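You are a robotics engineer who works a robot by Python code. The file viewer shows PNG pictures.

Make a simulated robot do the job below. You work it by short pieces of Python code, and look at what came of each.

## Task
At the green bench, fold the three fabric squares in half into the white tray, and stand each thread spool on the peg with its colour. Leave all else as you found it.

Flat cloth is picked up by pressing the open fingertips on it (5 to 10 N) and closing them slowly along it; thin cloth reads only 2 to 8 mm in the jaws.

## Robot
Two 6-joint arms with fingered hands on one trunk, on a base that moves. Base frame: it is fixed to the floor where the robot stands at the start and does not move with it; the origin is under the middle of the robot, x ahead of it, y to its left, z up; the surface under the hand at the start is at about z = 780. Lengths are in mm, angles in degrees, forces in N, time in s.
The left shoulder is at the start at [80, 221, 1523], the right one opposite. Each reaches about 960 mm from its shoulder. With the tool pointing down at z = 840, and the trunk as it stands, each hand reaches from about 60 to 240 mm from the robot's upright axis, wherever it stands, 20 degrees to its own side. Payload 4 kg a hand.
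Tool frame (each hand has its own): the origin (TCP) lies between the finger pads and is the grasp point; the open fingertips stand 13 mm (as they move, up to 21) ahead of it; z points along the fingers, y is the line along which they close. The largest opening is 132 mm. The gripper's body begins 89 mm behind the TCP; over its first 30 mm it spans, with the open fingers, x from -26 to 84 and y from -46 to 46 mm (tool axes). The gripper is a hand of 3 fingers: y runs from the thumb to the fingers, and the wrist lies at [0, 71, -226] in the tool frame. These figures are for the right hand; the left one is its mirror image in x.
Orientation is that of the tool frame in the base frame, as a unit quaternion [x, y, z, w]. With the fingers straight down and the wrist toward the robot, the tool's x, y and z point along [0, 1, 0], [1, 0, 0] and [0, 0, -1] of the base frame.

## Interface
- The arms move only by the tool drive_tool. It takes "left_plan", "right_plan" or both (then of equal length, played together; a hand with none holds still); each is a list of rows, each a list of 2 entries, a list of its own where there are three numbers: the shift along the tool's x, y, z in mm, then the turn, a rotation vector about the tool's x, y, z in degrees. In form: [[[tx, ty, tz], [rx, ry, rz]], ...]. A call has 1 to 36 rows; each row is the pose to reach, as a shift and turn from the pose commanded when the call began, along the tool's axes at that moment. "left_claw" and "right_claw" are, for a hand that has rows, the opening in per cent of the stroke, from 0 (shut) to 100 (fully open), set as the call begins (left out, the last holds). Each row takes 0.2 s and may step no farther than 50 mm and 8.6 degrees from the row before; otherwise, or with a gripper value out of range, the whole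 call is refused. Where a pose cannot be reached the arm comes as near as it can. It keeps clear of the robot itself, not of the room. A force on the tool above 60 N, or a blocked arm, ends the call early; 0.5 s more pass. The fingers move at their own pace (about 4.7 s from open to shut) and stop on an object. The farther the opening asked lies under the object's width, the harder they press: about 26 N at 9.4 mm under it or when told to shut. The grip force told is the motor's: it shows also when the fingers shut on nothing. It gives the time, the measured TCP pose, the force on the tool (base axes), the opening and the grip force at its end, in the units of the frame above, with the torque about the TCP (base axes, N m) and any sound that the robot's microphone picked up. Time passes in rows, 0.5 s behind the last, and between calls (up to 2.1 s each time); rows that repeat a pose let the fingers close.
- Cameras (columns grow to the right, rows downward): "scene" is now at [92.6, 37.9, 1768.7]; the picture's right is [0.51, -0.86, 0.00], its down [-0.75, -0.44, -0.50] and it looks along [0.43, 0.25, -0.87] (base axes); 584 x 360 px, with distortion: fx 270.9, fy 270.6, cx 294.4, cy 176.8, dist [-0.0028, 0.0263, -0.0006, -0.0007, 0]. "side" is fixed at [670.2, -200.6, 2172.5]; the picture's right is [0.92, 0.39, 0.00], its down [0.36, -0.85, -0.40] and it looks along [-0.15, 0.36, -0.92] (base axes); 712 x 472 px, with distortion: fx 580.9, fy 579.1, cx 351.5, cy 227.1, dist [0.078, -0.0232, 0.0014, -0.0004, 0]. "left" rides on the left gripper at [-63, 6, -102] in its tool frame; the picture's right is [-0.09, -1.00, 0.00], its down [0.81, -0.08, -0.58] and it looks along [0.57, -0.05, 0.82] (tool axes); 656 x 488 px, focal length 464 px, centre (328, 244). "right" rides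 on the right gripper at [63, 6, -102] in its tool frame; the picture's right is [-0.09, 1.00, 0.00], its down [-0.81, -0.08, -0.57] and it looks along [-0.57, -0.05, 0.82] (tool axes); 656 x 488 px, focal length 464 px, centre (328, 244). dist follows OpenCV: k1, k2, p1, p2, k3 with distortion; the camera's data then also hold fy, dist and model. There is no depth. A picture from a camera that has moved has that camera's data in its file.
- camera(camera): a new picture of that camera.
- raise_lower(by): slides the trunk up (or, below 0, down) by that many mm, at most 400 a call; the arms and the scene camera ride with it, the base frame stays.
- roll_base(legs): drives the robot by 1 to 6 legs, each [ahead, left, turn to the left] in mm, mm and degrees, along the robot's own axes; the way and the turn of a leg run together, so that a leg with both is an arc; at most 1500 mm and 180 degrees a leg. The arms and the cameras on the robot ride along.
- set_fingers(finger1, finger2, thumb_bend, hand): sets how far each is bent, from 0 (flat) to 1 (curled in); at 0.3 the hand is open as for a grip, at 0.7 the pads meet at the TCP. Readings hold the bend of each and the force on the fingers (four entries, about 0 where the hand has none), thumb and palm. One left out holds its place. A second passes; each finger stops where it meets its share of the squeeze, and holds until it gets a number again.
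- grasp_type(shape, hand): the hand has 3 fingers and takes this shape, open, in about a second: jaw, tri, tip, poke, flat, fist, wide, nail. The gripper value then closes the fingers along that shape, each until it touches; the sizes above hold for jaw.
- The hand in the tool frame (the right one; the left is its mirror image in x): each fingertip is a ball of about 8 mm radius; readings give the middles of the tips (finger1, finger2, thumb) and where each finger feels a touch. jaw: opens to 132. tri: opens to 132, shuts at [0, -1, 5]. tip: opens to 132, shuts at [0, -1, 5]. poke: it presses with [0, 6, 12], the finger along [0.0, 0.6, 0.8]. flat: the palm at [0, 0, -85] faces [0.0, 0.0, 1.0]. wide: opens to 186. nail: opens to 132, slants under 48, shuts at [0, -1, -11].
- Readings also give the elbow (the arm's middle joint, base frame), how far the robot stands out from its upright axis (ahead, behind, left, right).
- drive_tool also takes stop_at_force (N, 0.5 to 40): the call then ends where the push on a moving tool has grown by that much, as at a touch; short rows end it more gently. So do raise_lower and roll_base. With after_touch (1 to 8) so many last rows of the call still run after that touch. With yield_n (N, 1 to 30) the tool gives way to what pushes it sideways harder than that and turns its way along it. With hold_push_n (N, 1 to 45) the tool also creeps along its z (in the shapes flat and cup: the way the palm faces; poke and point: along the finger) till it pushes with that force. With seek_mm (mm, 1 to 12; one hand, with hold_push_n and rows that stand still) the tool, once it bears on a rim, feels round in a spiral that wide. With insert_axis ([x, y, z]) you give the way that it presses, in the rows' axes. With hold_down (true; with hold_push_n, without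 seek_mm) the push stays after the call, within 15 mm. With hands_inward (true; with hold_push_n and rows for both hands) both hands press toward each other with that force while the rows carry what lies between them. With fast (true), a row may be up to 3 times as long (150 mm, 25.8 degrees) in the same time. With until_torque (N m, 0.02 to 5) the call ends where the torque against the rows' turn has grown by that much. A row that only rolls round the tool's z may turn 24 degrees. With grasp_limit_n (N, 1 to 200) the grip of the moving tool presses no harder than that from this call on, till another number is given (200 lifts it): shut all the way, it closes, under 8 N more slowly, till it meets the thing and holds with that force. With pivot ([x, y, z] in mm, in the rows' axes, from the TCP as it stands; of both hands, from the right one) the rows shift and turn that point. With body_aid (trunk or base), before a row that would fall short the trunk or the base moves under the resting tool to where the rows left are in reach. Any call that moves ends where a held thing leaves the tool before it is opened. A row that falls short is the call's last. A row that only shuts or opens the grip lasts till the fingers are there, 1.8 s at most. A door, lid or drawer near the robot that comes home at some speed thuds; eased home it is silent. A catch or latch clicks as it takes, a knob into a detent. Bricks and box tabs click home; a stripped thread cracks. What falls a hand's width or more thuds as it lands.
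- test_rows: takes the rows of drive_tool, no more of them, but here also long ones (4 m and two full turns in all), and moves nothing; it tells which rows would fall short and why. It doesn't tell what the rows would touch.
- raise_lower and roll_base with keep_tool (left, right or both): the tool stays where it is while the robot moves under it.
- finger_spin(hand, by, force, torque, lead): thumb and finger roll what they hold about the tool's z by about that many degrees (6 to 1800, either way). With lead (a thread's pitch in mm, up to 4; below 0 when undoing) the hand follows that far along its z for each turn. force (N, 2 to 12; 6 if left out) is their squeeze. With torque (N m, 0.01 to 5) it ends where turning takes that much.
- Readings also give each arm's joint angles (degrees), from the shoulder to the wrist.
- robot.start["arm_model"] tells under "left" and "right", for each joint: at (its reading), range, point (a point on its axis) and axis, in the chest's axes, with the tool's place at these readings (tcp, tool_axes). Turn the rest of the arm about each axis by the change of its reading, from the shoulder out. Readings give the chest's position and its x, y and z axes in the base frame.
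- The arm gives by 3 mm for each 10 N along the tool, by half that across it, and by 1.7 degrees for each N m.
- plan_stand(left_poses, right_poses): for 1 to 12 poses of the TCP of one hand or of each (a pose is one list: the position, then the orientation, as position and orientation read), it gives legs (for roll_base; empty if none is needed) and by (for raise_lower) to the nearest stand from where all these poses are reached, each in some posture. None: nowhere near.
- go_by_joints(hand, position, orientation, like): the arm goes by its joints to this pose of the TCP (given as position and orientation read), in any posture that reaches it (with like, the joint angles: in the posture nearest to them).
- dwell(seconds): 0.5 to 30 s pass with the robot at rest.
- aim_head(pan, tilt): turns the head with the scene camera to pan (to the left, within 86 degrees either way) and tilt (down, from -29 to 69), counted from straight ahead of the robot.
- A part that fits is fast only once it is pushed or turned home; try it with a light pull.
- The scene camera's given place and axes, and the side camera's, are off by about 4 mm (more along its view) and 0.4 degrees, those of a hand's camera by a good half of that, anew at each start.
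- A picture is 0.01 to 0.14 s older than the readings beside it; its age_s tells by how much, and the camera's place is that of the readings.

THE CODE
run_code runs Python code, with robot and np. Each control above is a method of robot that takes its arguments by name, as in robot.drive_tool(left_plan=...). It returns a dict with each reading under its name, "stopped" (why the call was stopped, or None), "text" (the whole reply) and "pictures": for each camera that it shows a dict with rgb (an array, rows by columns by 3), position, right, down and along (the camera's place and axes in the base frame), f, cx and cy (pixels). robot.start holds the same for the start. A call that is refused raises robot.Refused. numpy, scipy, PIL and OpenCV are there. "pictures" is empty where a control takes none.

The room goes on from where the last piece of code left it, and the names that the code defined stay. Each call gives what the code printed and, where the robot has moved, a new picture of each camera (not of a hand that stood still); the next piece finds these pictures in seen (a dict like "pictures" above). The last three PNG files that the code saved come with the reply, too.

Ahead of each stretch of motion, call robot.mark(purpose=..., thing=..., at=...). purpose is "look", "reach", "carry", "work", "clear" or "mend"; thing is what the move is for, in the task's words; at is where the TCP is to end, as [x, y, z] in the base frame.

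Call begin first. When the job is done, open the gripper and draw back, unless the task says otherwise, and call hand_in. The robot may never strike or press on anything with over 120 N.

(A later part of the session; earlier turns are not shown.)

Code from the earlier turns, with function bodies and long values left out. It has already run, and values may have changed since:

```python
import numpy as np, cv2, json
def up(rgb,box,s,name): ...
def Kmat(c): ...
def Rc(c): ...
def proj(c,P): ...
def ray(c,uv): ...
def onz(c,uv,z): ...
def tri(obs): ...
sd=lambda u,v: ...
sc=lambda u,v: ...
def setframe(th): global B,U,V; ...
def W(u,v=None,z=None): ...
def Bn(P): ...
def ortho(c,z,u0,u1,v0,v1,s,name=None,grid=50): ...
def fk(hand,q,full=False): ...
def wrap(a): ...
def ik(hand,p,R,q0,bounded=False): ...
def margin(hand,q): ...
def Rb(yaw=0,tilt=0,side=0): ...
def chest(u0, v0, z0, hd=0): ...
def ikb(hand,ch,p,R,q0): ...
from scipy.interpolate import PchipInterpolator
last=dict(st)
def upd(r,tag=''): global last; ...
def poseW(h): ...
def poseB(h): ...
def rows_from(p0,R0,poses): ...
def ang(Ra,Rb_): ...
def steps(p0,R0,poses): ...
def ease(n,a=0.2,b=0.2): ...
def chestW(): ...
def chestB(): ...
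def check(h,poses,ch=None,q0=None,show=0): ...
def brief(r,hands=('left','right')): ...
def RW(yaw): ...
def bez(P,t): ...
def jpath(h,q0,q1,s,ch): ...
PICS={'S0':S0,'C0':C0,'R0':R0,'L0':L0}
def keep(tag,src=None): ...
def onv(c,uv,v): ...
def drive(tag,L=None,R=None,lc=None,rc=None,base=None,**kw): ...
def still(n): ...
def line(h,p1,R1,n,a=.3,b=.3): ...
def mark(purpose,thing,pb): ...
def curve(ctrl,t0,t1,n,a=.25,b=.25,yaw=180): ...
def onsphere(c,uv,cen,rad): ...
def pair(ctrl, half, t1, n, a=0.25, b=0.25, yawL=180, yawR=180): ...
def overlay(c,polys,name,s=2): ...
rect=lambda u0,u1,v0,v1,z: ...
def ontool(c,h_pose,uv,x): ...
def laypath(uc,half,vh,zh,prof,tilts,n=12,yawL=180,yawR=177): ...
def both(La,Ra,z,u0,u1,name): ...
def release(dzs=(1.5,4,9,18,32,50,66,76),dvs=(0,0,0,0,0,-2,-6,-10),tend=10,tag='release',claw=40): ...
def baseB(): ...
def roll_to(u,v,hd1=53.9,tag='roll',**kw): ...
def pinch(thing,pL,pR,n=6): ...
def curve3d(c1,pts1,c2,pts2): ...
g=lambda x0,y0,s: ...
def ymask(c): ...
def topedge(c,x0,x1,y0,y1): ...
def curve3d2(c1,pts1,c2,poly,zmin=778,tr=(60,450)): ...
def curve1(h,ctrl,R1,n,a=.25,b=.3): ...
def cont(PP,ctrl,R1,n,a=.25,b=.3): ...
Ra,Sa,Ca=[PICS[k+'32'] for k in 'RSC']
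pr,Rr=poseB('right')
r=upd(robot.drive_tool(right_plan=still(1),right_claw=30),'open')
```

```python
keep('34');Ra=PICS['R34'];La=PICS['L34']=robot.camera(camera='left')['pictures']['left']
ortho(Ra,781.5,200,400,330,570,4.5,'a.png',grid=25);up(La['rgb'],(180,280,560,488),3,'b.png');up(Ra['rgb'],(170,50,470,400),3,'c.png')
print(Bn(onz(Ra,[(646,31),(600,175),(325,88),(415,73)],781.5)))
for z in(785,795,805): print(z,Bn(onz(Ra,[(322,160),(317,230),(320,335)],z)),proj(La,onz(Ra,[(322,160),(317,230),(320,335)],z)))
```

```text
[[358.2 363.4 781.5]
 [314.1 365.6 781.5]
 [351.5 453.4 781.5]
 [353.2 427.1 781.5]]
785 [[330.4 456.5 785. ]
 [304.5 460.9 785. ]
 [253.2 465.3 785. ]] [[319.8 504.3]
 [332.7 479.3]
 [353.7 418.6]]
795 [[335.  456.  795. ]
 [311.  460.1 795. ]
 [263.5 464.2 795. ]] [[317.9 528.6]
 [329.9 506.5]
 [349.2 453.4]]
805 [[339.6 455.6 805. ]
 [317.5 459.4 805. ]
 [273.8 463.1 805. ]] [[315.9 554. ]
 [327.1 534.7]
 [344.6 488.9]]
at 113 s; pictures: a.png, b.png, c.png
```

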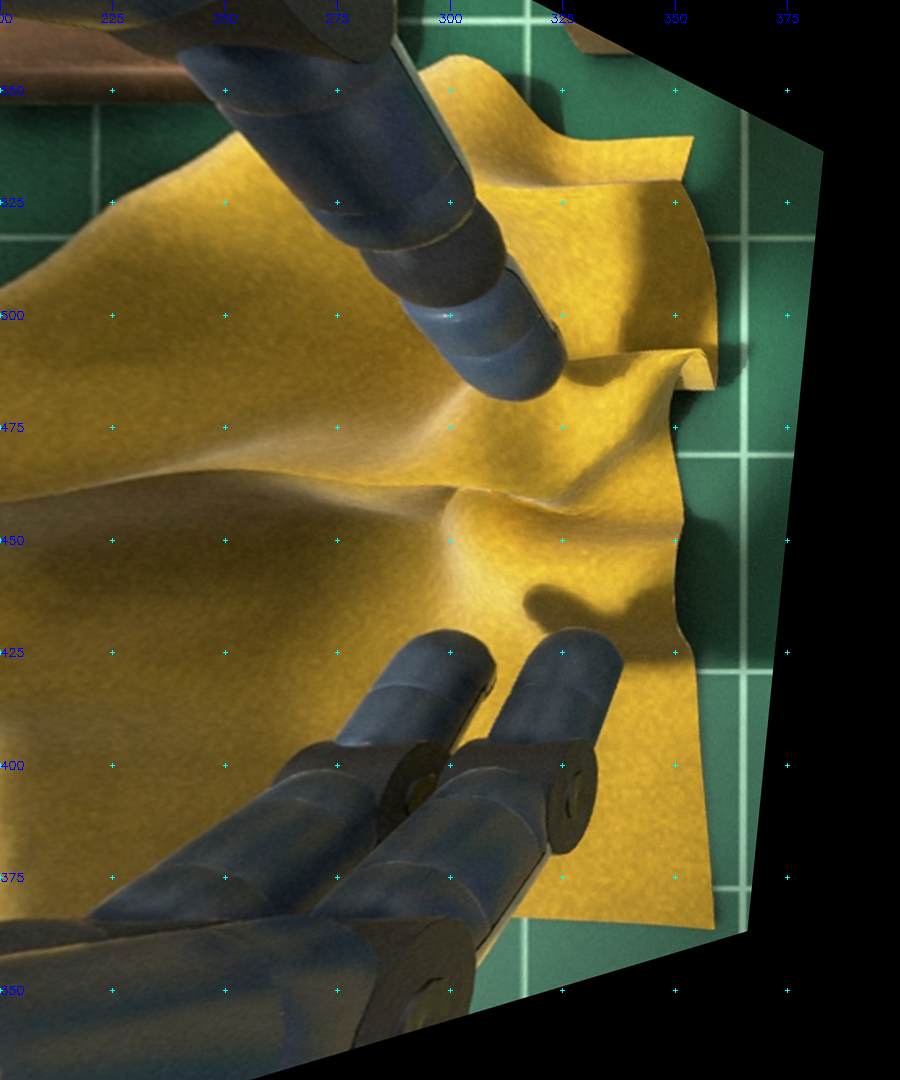

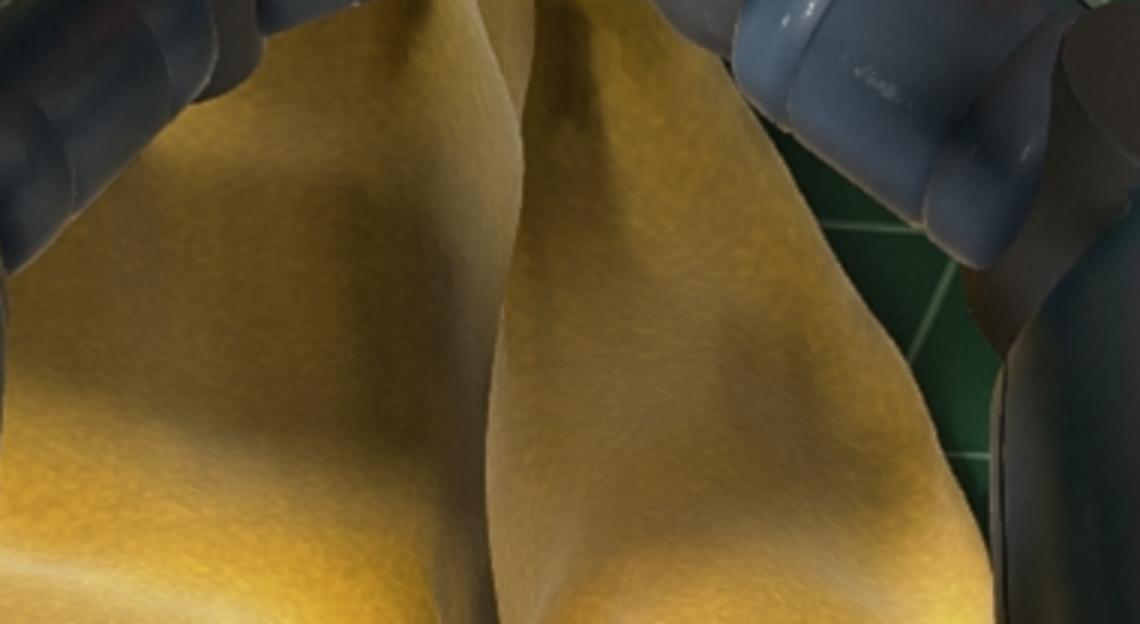

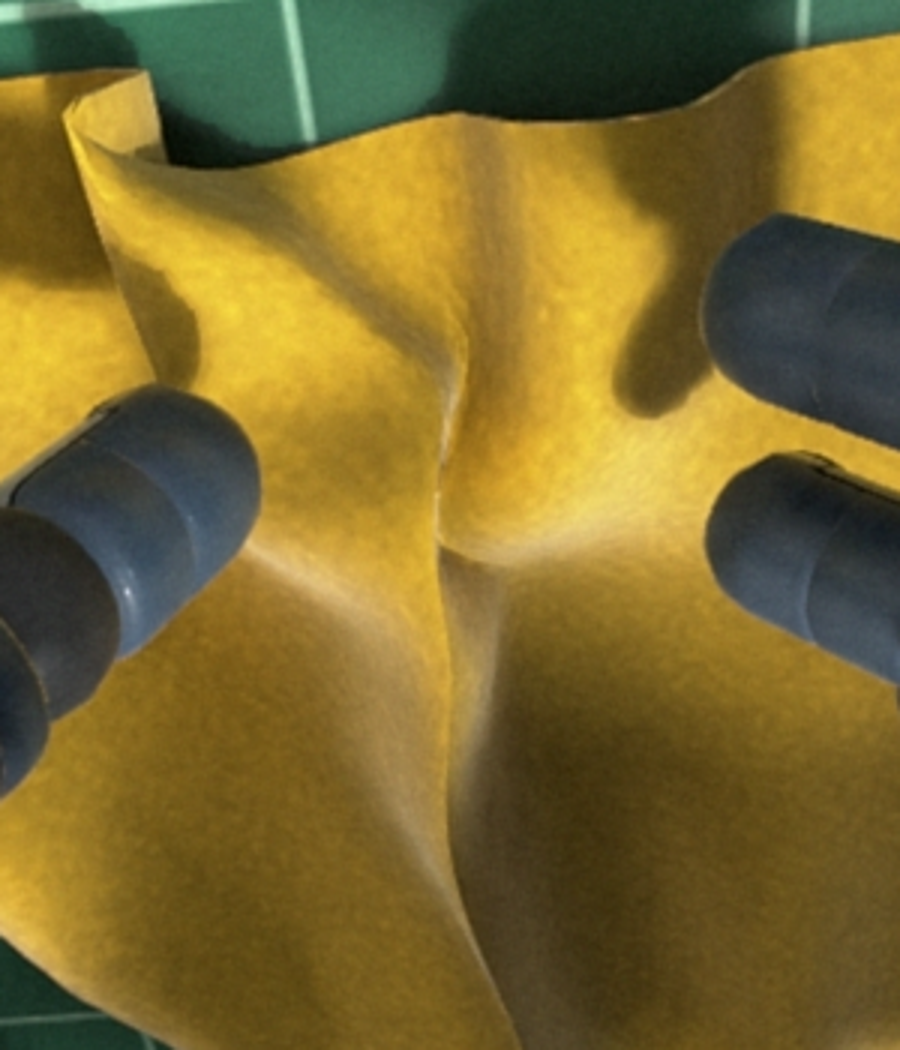

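```python
PR=line('right',(322,460,798),Rb(180,-.3),3,.25,.5)
mark('mend','yellow fabric square',PR[-1][0])
r=drive('down',None,PR);brief(r)
if not r['stopped']:
    r=upd(robot.drive_tool(right_plan=still(1),right_claw=0),'close');brief(r);print(r['right_fingertips'])
```

```text
stopped: None t 113.8 base [225.2, -157.1, 53.1] chest z 1403.5
left [140.3 444.6 803.3] z [   1.   -0. -100.] yaw 179.6 F [ 0.3 -0.6  0.4] w 10.8 grip 26.2 q [-16.0, -13.1, 0.0, 109.4, -11.8, -58.0, -161.1]
right [322.8 459.7 798.1] z [   0.   -1. -100.] yaw 179.8 F [-0.1  0.1  0.3] w 40.5 grip 0.0 q [-30.2, -4.7, 0.0, 100.8, -21.1, -62.3, -145.9]
stopped: None t 116.6 base [225.2, -157.1, 53.1] chest z 1403.5
left [140.4 444.6 803.3] z [   1.   -0. -100.] yaw 179.6 F [ 0.8 -0.6  0.4] w 10.8 grip 26.2 q [-16.0, -13.1, 0.0, 109.4, -11.8, -58.0, -161.1]
right [322.4 460.2 799.1] z [   0.   -1. -100.] yaw 179.7 F [-0.2  0.3  3.5] w 0.0 grip 26.1 q [-30.2, -4.7, 0.0, 100.8, -21.1, -62.3, -145.9]
[[12.3, 3.6, 5.9], [-13.0, 5.2, 6.0], [0.1, -7.6, 4.5]]
at 117 s; pictures: scene, right, side
```

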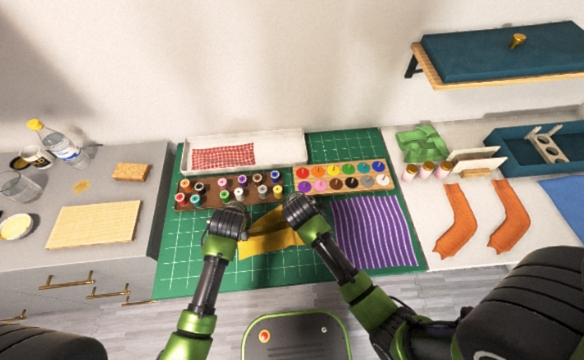

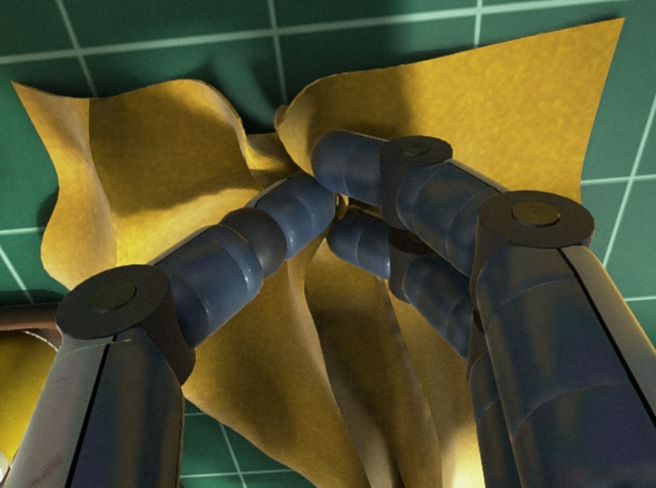

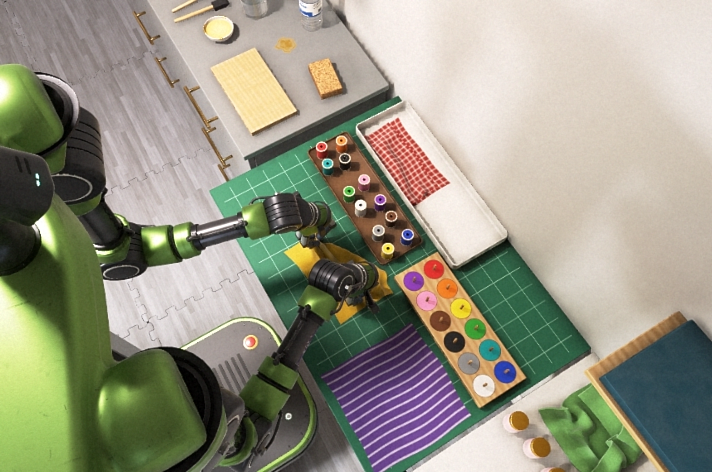

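```python
keep('35')
PL,PR=pair([(232,445,900),(238,440,965),(245,470,975)],91.5,8,11,yawR=180)
print(check('left',PL)[:2],check('right',PR)[:2],[round(np.linalg.norm(a[0]-b[0]),1) for a,b in zip(PL,PR)])
mark('carry','yellow fabric square',PR[-1][0])
r=drive('lift',PL,PR);brief(r)
```

```text
(np.float64(7.9), np.float64(0.0)) (np.float64(16.4), np.float64(0.0)) [np.float64(182.7), np.float64(182.7), np.float64(182.7), np.float64(182.7), np.float64(182.7), np.float64(182.7), np.float64(182.8), np.float64(182.8), np.float64(182.9), np.float64(183.0), np.float64(183.0)]
stopped: None t 119.4 base [225.2, -157.1, 53.1] chest z 1403.5
left [154.  469.9 975.4] z [ -0.  14. -99.] yaw -179.8 F [ 0.1 -0.  -1. ] w 10.8 grip 26.1 q [-19.4, -7.1, 0.0, 131.6, -15.2, -78.5, -163.3]
right [336.7 469.3 973.8] z [  0.  14. -99.] yaw -179.8 F [-0.3 -0.8 -0.5] w 0.0 grip 26.1 q [-30.2, -2.8, 0.0, 127.0, -22.0, -80.9, -155.8]
at 119 s; pictures: scene, right, left, side
```

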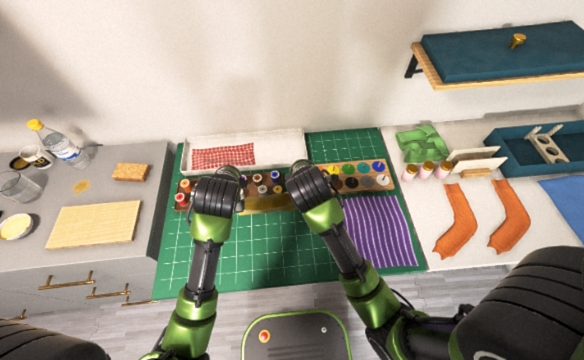

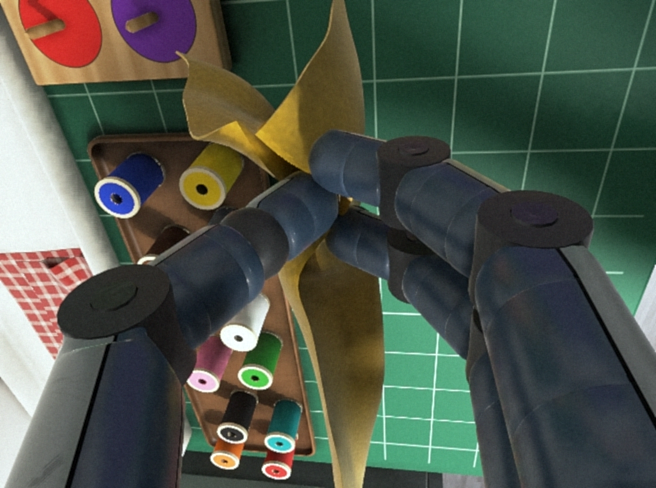

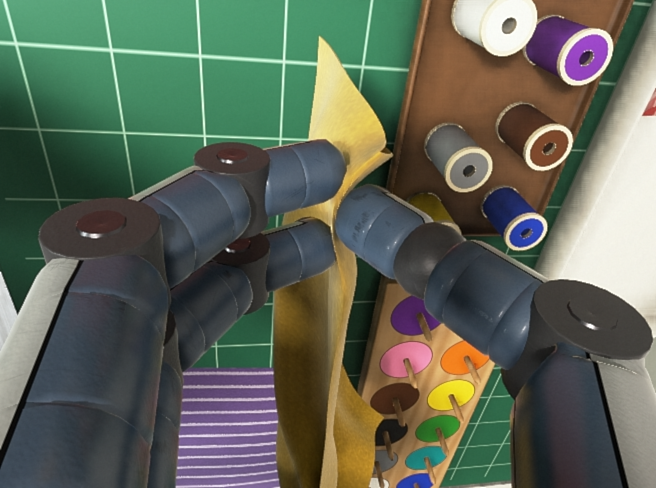

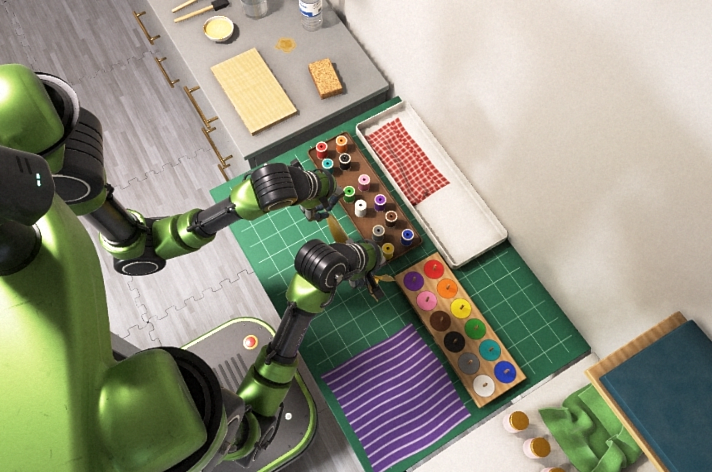

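```python
keep('36');La,Ra,Sa,Ca=[PICS[k+'36'] for k in 'LRSC']
pl,_=poseB('left');pr,_=poseB('right')
for nm,c,uv,p,rads in [('NR',Ra,(338,-8),pr,(90,100,110,120,130)),('FR',Ra,(175,52),pr,(100,110,120,130,140)),('L1',La,(319,37),pl,(110,120,130))]:
  for rad in rads:
    P=onsphere(c,uv,p,rad);print(rad,nm,P,'side',proj(Sa,W(P-[6,0,0])),'R',proj(Ra,W(P)),'L',proj(La,W(P)),'C',proj(Ca,W(P)))
up(Sa['rgb'],(350,245,420,315),12,'a.png');up(Ca['rgb'],(225,170,325,230),10,'b.png');up(Ra['rgb'],(160,0,400,300),4,'c.png')
```

```text
90 NR [379.4 473.5 894.6] side [[377.1 299.9]] R [[338.  -8.]] L [[284.6 436.7]] C [[314.7 204.2]]
100 NR [378.  475.1 882.9] side [[377.2 300.5]] R [[338.  -8.]] L [[285.8 420.1]] C [[314.  205.5]]
110 NR [376.7 476.5 871.6] side [[377.2 301.1]] R [[338.  -8.]] L [[286.8 404.9]] C [[313.3 206.6]]
120 NR [375.5 478.  860.6] side [[377.3 301.6]] R [[338.  -8.]] L [[287.9 390.9]] C [[312.6 207.8]]
130 NR [374.3 479.4 849.7] side [[377.3 302.2]] R [[338.  -8.]] L [[288.8 377.7]] C [[312.  208.8]]
100 FR [365.2 534.2 903.3] side [[396.5 280.4]] R [[175.  52.]] L [[377.4 429.6]] C [[307.9 186.3]]
110 FR [363.1 539.3 893.1] side [[397.5 280. ]] R [[175.  52.]] L [[381.6 413.9]] C [[306.9 186.6]]
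120 FR [361.1 544.1 883.2] side [[398.5 279.6]] R [[175.  52.]] L [[385.5 399.4]] C [[306.  186.9]]
130 FR [359.1 548.9 873.5] side [[399.5 279.2]] R [[175.  52.]] L [[389.1 385.9]] C [[305.2 187.1]]
140 FR [357.2 553.6 863.9] side [[400.4 278.8]] R [[175.  52.]] L [[392.6 373.1]] C [[304.3 187.4]]
110 L1 [131.2 478.8 868.2] side [[324.9 218.3]] R [[362.1 388.6]] L [[319.  37.]] C [[235.7 213.1]]
120 L1 [133.3 480.3 857.7] side [[326.  220.4]] R [[361.1 374.5]] L [[319.  37.]] C [[236.9 214. ]]
130 L1 [135.3 481.8 847.3] side [[327.1 222.4]] R [[360.  361.1]] L [[319.  37.]] C [[238.2 214.9]]
at 119 s; pictures: a.png, b.png, c.png
```

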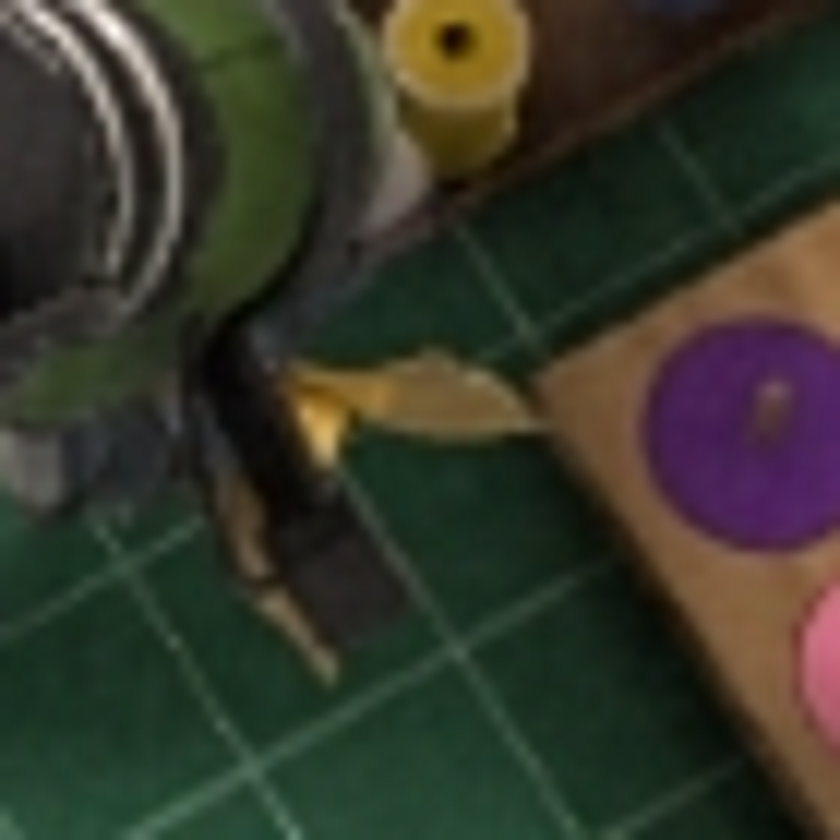

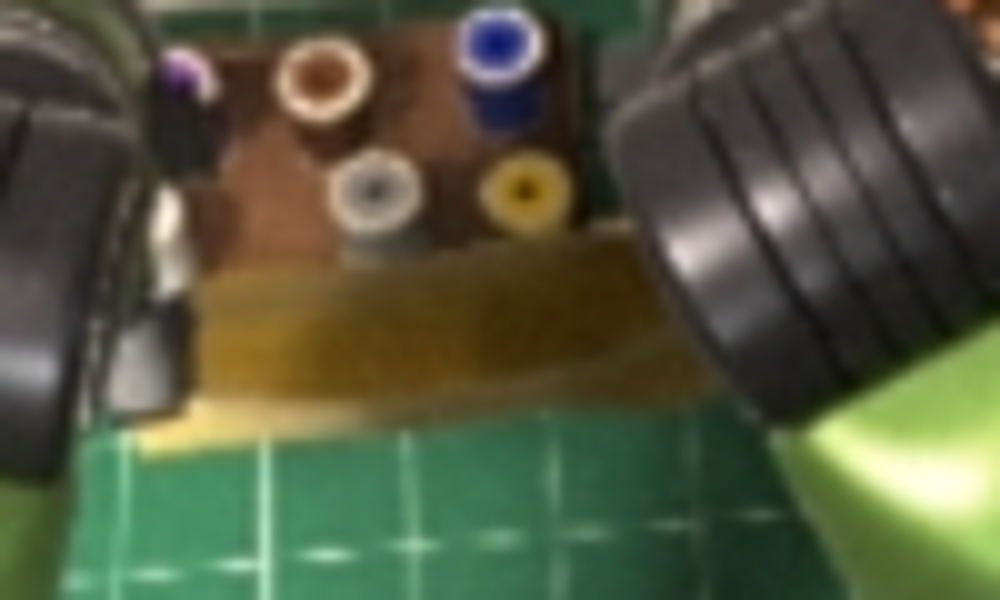

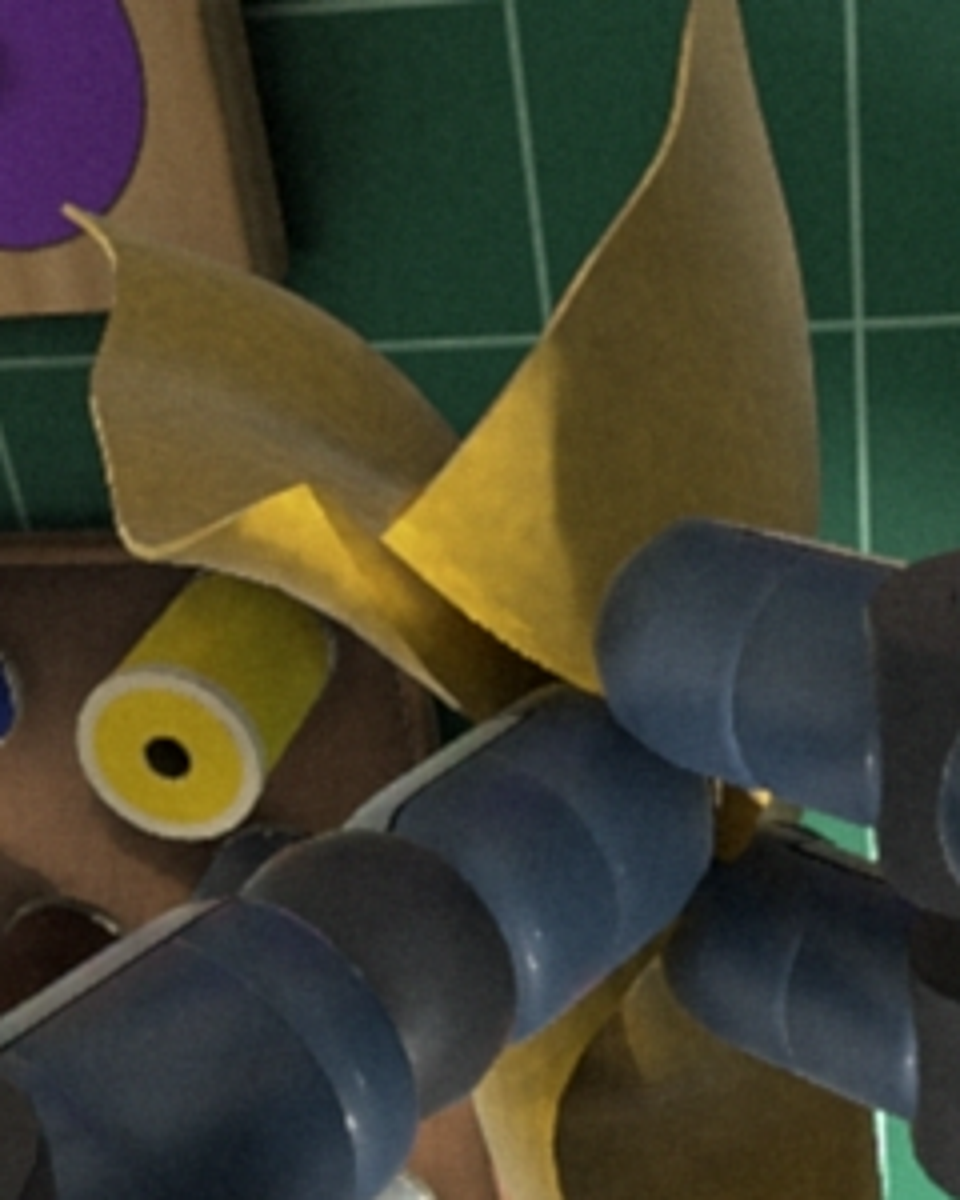

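```python
def pairpath(ctrl,half,tilts,n,a=.25,b=.25,yawL=180,yawR=180):
    out=[]
    for h,sg,yw in(('left',-1,yawL),('right',1,yawR)):
        p0,R0=poseB(h);c=[p0]+[np.array(k,float)+[sg*half,0,0] for k in ctrl]
        t0=np.degrees(np.arctan2(R0[1,2],-R0[2,2]))
        ts=np.linspace(0,1,400);P=np.array([bez(c,t) for t in ts]);d=np.r_[0,np.cumsum(np.linalg.norm(np.diff(P,axis=0),axis=1))];d/=d[-1]
        tt=PchipInterpolator([0]+[x for x,y in tilts],[t0]+[y for x,y in tilts])
        out.append([(bez(c,np.interp(s,d,ts)),Rb(yw,float(tt(min(s,1))))) for s in ease(n,a,b)])
    return out
PL,PR=pairpath([(244,560,1000),(241,760,1040),(239,735,900),(239,832,907)],91.5,[(.6,14),(.8,22),(1,35)],19,.15,.4,yawL=182)
for p,R in PR: print(p,np.degrees(np.arctan2(R[1,2],-R[2,2])).round(1))
print(check('left',PL)[:2],check('right',PR)[:2],check('right',PR)[2][-1])
```

```text
[336.6 477.3 976.1] 8.1
[336.4 494.  980.4] 8.1
[336.  518.1 985.9] 8.4
[335.7 543.2 990.5] 8.8
[335.2 568.6 993.9] 9.3
[334.8 594.  995.7] 10.0
[334.3 619.5 995.8] 10.8
[333.9 645.  993.6] 11.7
[333.3 670.  988.8] 12.7
[332.8 694.3 980.9] 13.8
[332.2 717.2 969.7] 15.4
[331.7 738.4 955.6] 18.1
[331.3 758.1 939.8] 21.3
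[330.9 775.4 925.8] 24.3
[330.7 791.3 915.4] 27.2
[330.6 805.7 909.6] 29.9
[330.5 817.6 907.2] 32.2
[330.5 826.5 906.8] 33.9
[330.5 832.  907. ] 35.0
(np.float64(5.1), np.float64(0.0)) (np.float64(10.5), np.float64(0.0)) [ -17.2   35.4    0.    49.3  -58.1  -19.1 -119.1]
at 119 s; pictures: none, as the robot has not moved
```

```python
print(poseB('left')[0],poseB('right')[0],baseB(),chestB())
print(len(PL),PL[-1][0],PR[-1][0])
```

```text
[154.  469.9 975.4] [336.7 469.3 973.8] (array([274.5,   5.8,   0. ]), 53.1) (array([ 274.6,    9.2, 1403.5]), array([[ 0., -1., -0.],
       [ 1.,  0.,  0.],
       [-0., -0.,  1.]]))
19 [147.5 832.  907. ] [330.5 832.  907. ]
at 119 s; pictures: none, as the robot has not moved
```

```python
for a,b in zip(PL,PR): print(a[0],b[0],round(np.degrees(np.arctan2(a[1][1,2],-a[1][2,2])),1))
print(check('left',PL)[:2],check('right',PR)[:2])
```

```text
[153.9 477.9 977.5] [336.6 477.3 976.1] 8.1
[153.6 494.6 981.7] [336.4 494.  980.4] 8.1
[153.2 518.7 987. ] [336.  518.1 985.9] 8.4
[152.8 543.8 991.3] [335.7 543.2 990.5] 8.8
[152.3 569.1 994.5] [335.2 568.6 993.9] 9.3
[151.9 594.6 996.2] [334.8 594.  995.7] 10.0
[151.4 620.  996.1] [334.3 619.5 995.8] 10.8
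[150.9 645.4 993.8] [333.9 645.  993.6] 11.7
[150.4 670.4 988.9] [333.3 670.  988.8] 12.7
[149.8 694.6 980.9] [332.8 694.3 980.9] 13.8
[149.3 717.4 969.7] [332.2 717.2 969.7] 15.4
[148.7 738.6 955.5] [331.7 738.4 955.6] 18.1
[148.3 758.2 939.7] [331.3 758.1 939.8] 21.3
[147.9 775.5 925.7] [330.9 775.4 925.8] 24.3
[147.7 791.3 915.4] [330.7 791.3 915.4] 27.2
[147.6 805.7 909.5] [330.6 805.7 909.6] 29.9
[147.5 817.7 907.2] [330.5 817.6 907.2] 32.2
[147.5 826.5 906.8] [330.5 826.5 906.8] 33.9
[147.5 832.  907. ] [330.5 832.  907. ] 35.0
(np.float64(5.1), np.float64(0.0)) (np.float64(10.5), np.float64(0.0))
at 119 s; pictures: none, as the robot has not moved
```

```python
mark('carry','yellow fabric square',PR[-1][0])
r=drive('carry',PL,PR);brief(r)
print(r['left_fingertips'],r['right_fingertips'])
```

```text
stopped: None t 124.9 base [225.2, -157.1, 53.1] chest z 1403.5
left [147.3 832.  908.1] z [  0.  57. -82.] yaw -177.8 F [-1.4  0.6 -1.1] w 9.9 grip 26.4 q [-9.2, 29.7, 0.0, 59.7, -36.2, -17.9, -141.1]
right [329.2 832.2 908.2] z [ -1.  57. -82.] yaw -179.9 F [-0.5 -1.1 -0.1] w 0.0 grip 26.1 q [-17.0, 33.8, 0.0, 52.7, -53.5, -19.2, -123.5]
[[-12.1, 6.8, 3.4], [11.9, 6.1, 3.1], [-0.2, -7.4, -0.1]] [[12.1, 2.6, 6.6], [-13.0, 5.2, 6.0], [0.2, -6.9, 3.9]]
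at 125 s; pictures: scene, right, left, side
```

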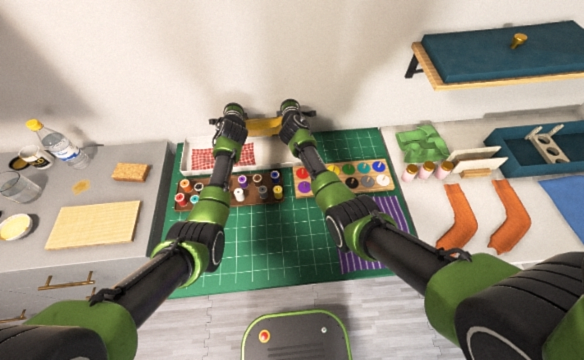

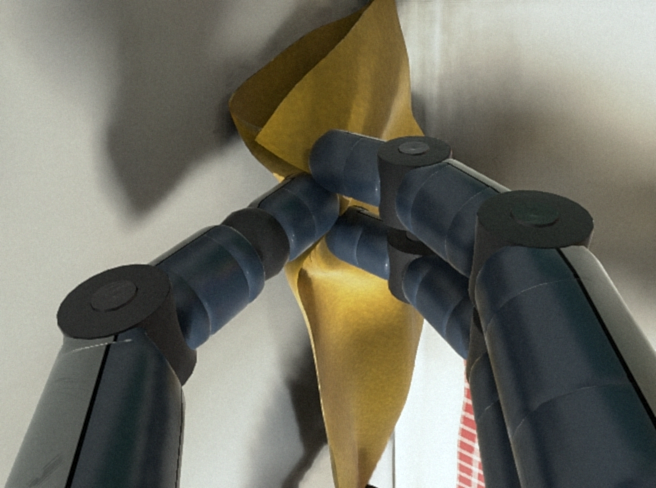

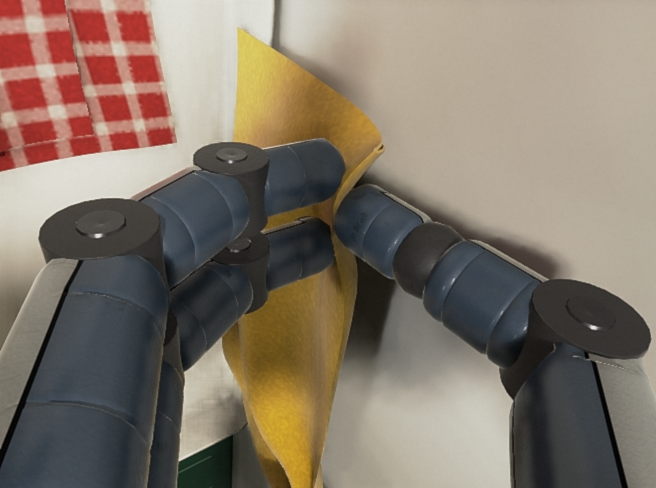

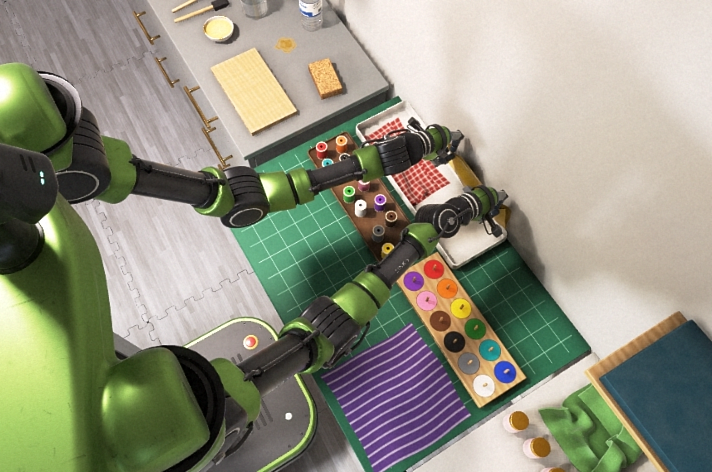

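```python
keep('37')
L=seen['left'];R=seen['right'];S=seen['side']
def box(z,u0,u1,v0,v1): return [(u0,v0,z),(u1,v0,z),(u1,v1,z),(u0,v1,z),(u0,v0,z)]
polys=[(box(783,-90,383,704,861),(255,0,0)),(box(812,-95,388,700,866),(0,0,255))]
overlay(L,polys,'a.png');overlay(R,polys,'b.png')
up(S['rgb'],(380,110,560,290),5,'c.png')
for c,uv in((L,(238,29)),(R,(385,-5)),(R,(230,97))):
    for z in(785,800,815): print(Bn(onz(c,uv,z)[0]),end=' ')
    print()
```

```text
[128.7 866.  785. ] [125.4 858.7 800. ] [122.1 851.3 815. ] 
[361.  884.1 785. ] [363.5 875.6 800. ] [365.9 867.1 815. ] 
[302.2 998.5 785. ] [309.  981.5 800. ] [315.8 964.6 815. ]
at 125 s; pictures: a.png, b.png, c.png
```

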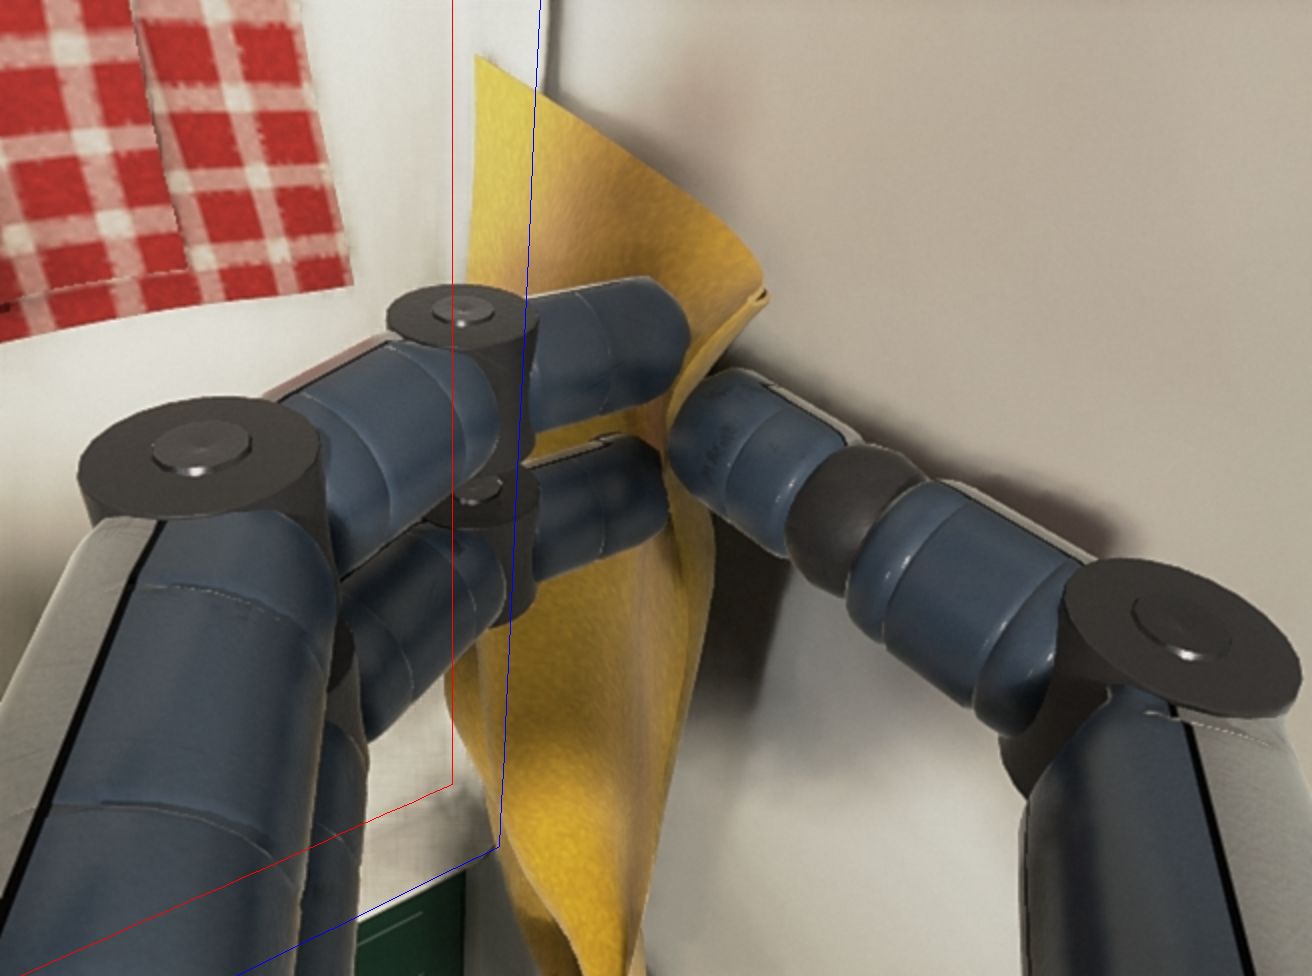

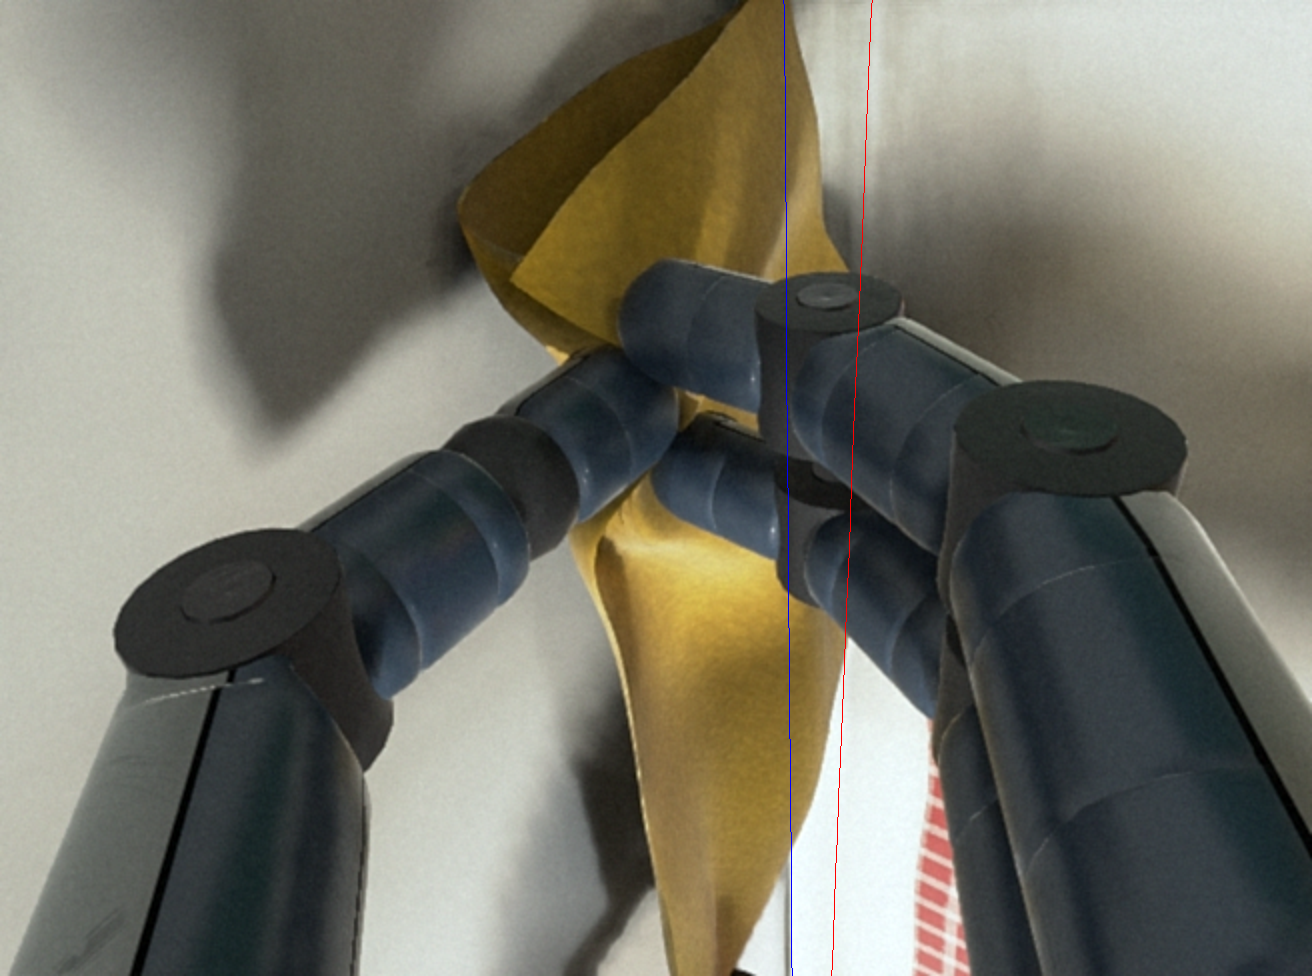

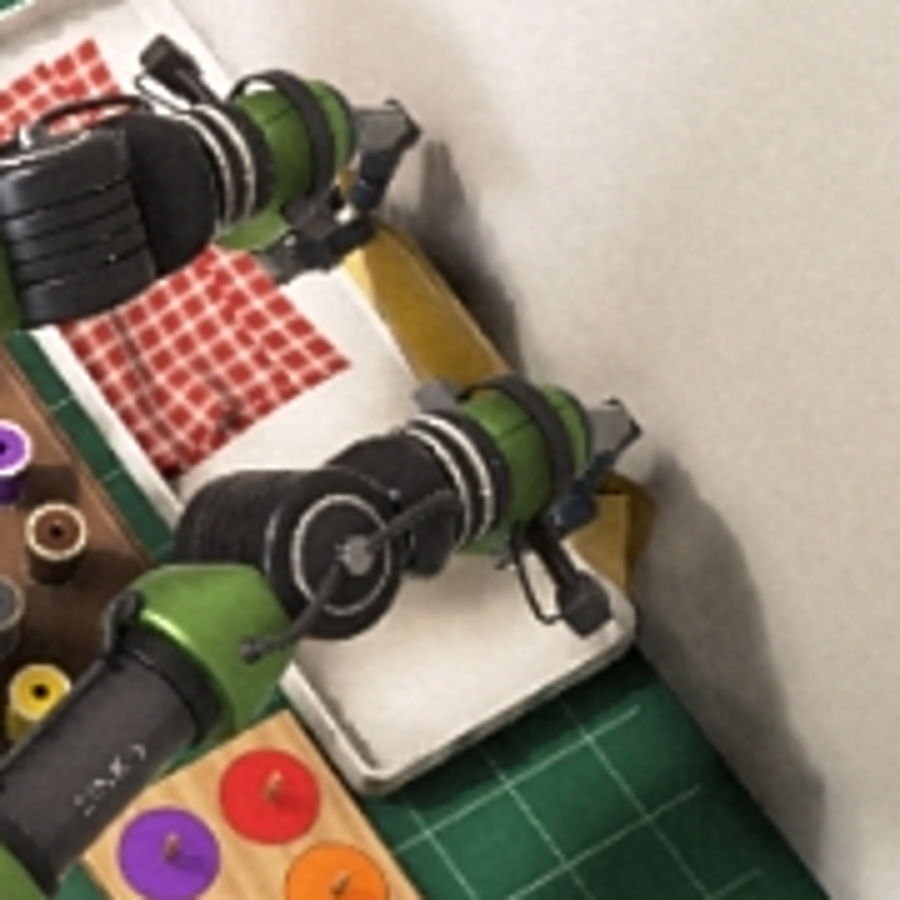

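```python
S2=dict(S);S2['position']=S['position']+W([6,0,0])
for obs in ([(L,(238,28)),(S2,(380+345/5-.5,110+262/5-.5))],[(R,(384,-8)),(S2,(380+628/5-.5,110+592/5-.5))],[(R,(230,103)),(S2,(380+655/5-.5,110+510/5-.5))]):
    P,e=tri(obs);print(Bn(P),e)
up(S['rgb'],(430,140,530,250),9,'c.png')
C=seen['scene'];up(C['rgb'],(200,90,340,180),8,'a.png')
for uv in [(455.5,172),(464,185),(497,218),(505,228)]:
    print([Bn(onz(S2,uv,z)[0]) for z in (785,800,812)])
```

```text
[127.2 864.4 790.2] [array([2.1, 0.1]), array([-0.3,  0.2])]
[367.9 865.9 816.8] [array([ 1.4, -2.1]), array([ 0. , -0.3])]
[359.5 857.7 910.4] [array([-3.4, -8.5]), array([-0.7, -0.5])]
[array([160.5, 866. , 785. ]), array([166. , 859.2, 800. ]), array([170.4, 853.7, 812. ])]
[array([204.7, 862.6, 785. ]), array([209.7, 855.8, 800. ]), array([213.7, 850.3, 812. ])]
[array([328.2, 879.3, 785. ]), array([331.9, 872.3, 800. ]), array([334.8, 866.7, 812. ])]
[array([361.7, 879.8, 785. ]), array([365. , 872.8, 800. ]), array([367.6, 867.2, 812. ])]
at 125 s; pictures: c.png, a.png
```

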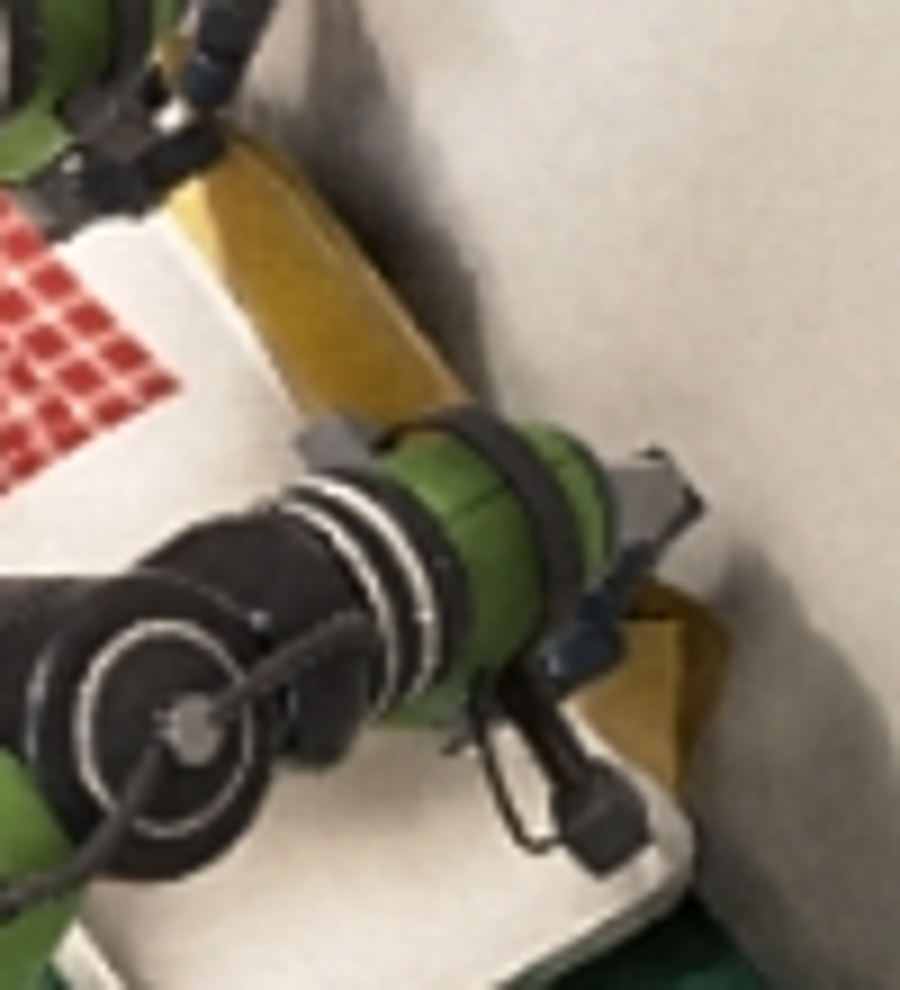

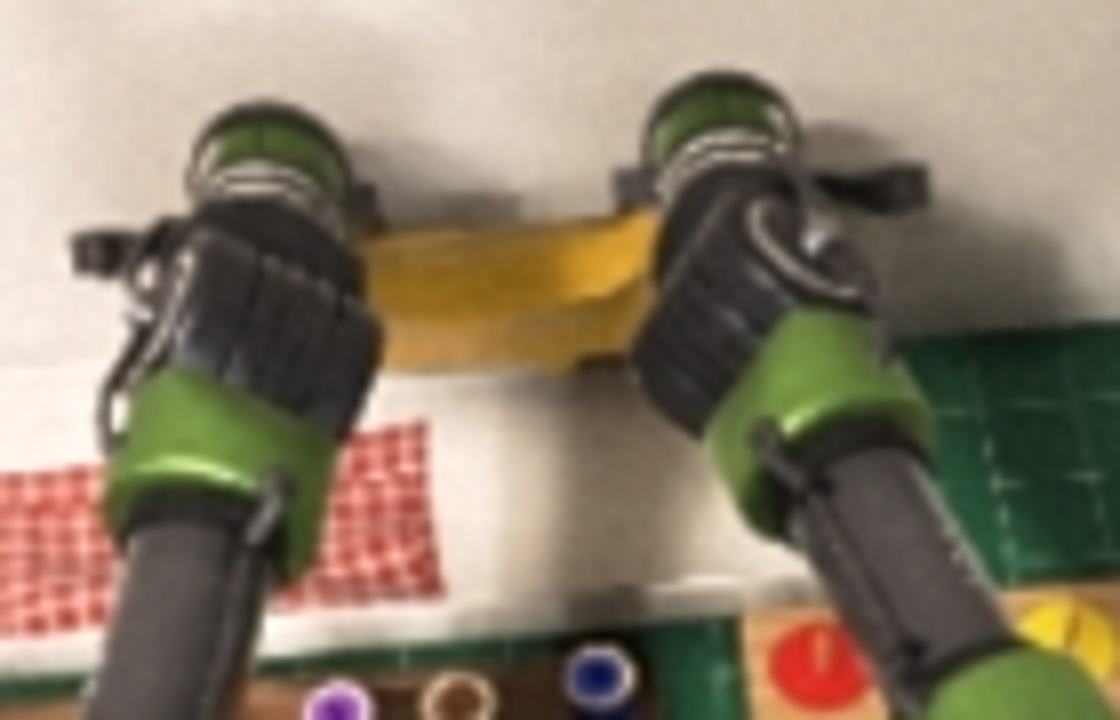

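```python
PL,PR=laypath(238.5,91.0,850,785,[(17,125),(31,120),(46,116),(60,116),(72,118)],[21,13,14,17,20],n=13,yawL=182,yawR=177)
for a,b in zip(PL,PR): print(a[0],b[0],round(np.degrees(np.arctan2(a[1][1,2],-a[1][2,2])),1))
cl,cr=check('left',PL),check('right',PR);print(cl[:2],cr[:2])
if min(cl[0],cr[0])>1 and max(cl[1],cr[1])<1:
    mark('work','yellow fabric square',PR[-1][0])
    r=drive('lay',PL,PR);brief(r)
```

```text
[147.3 828.  907.8] [329.2 828.1 907.8] 31.2
[147.3 820.  906.3] [329.2 820.1 906.3] 24.7
[147.3 808.4 902.6] [329.3 808.5 902.6] 18.9
[147.3 797.2 895.3] [329.3 797.3 895.4] 14.5
[147.3 787.1 886.9] [329.3 787.1 887. ] 13.0
[147.4 777.9 877.9] [329.3 777.9 878. ] 13.3
[147.4 769.4 868.6] [329.4 769.5 868.7] 13.8
[147.4 761.1 859.5] [329.4 761.1 859.5] 14.6
[147.4 753.7 849.6] [329.4 753.7 849.6] 16.1
[147.5 747.3 839.2] [329.5 747.3 839.2] 17.5
[147.5 742.4 830.6] [329.5 742.4 830.6] 18.7
[147.5 739.3 824.6] [329.5 739.3 824.6] 19.6
[147.5 737.8 821.5] [329.5 737.8 821.5] 20.0
(np.float64(9.2), np.float64(0.0)) (np.float64(23.3), np.float64(0.0))
stopped: None t 128.0 base [225.2, -157.1, 53.1] chest z 1403.5
left [147.4 737.8 821.2] z [  0.  35. -94.] yaw -177.8 F [-0.2  0.8 -0.4] w 9.6 grip 25.7 q [-10.3, 21.2, 0.0, 65.5, -22.5, -28.8, -153.0]
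right [329.6 737.9 821.8] z [  1.  34. -94.] yaw 176.6 F [-0.9 -0.4  0.3] w 0.0 grip 26.3 q [-19.3, 25.9, 0.0, 58.5, -37.5, -31.7, -134.9]
at 128 s; pictures: scene, right, left, side
```

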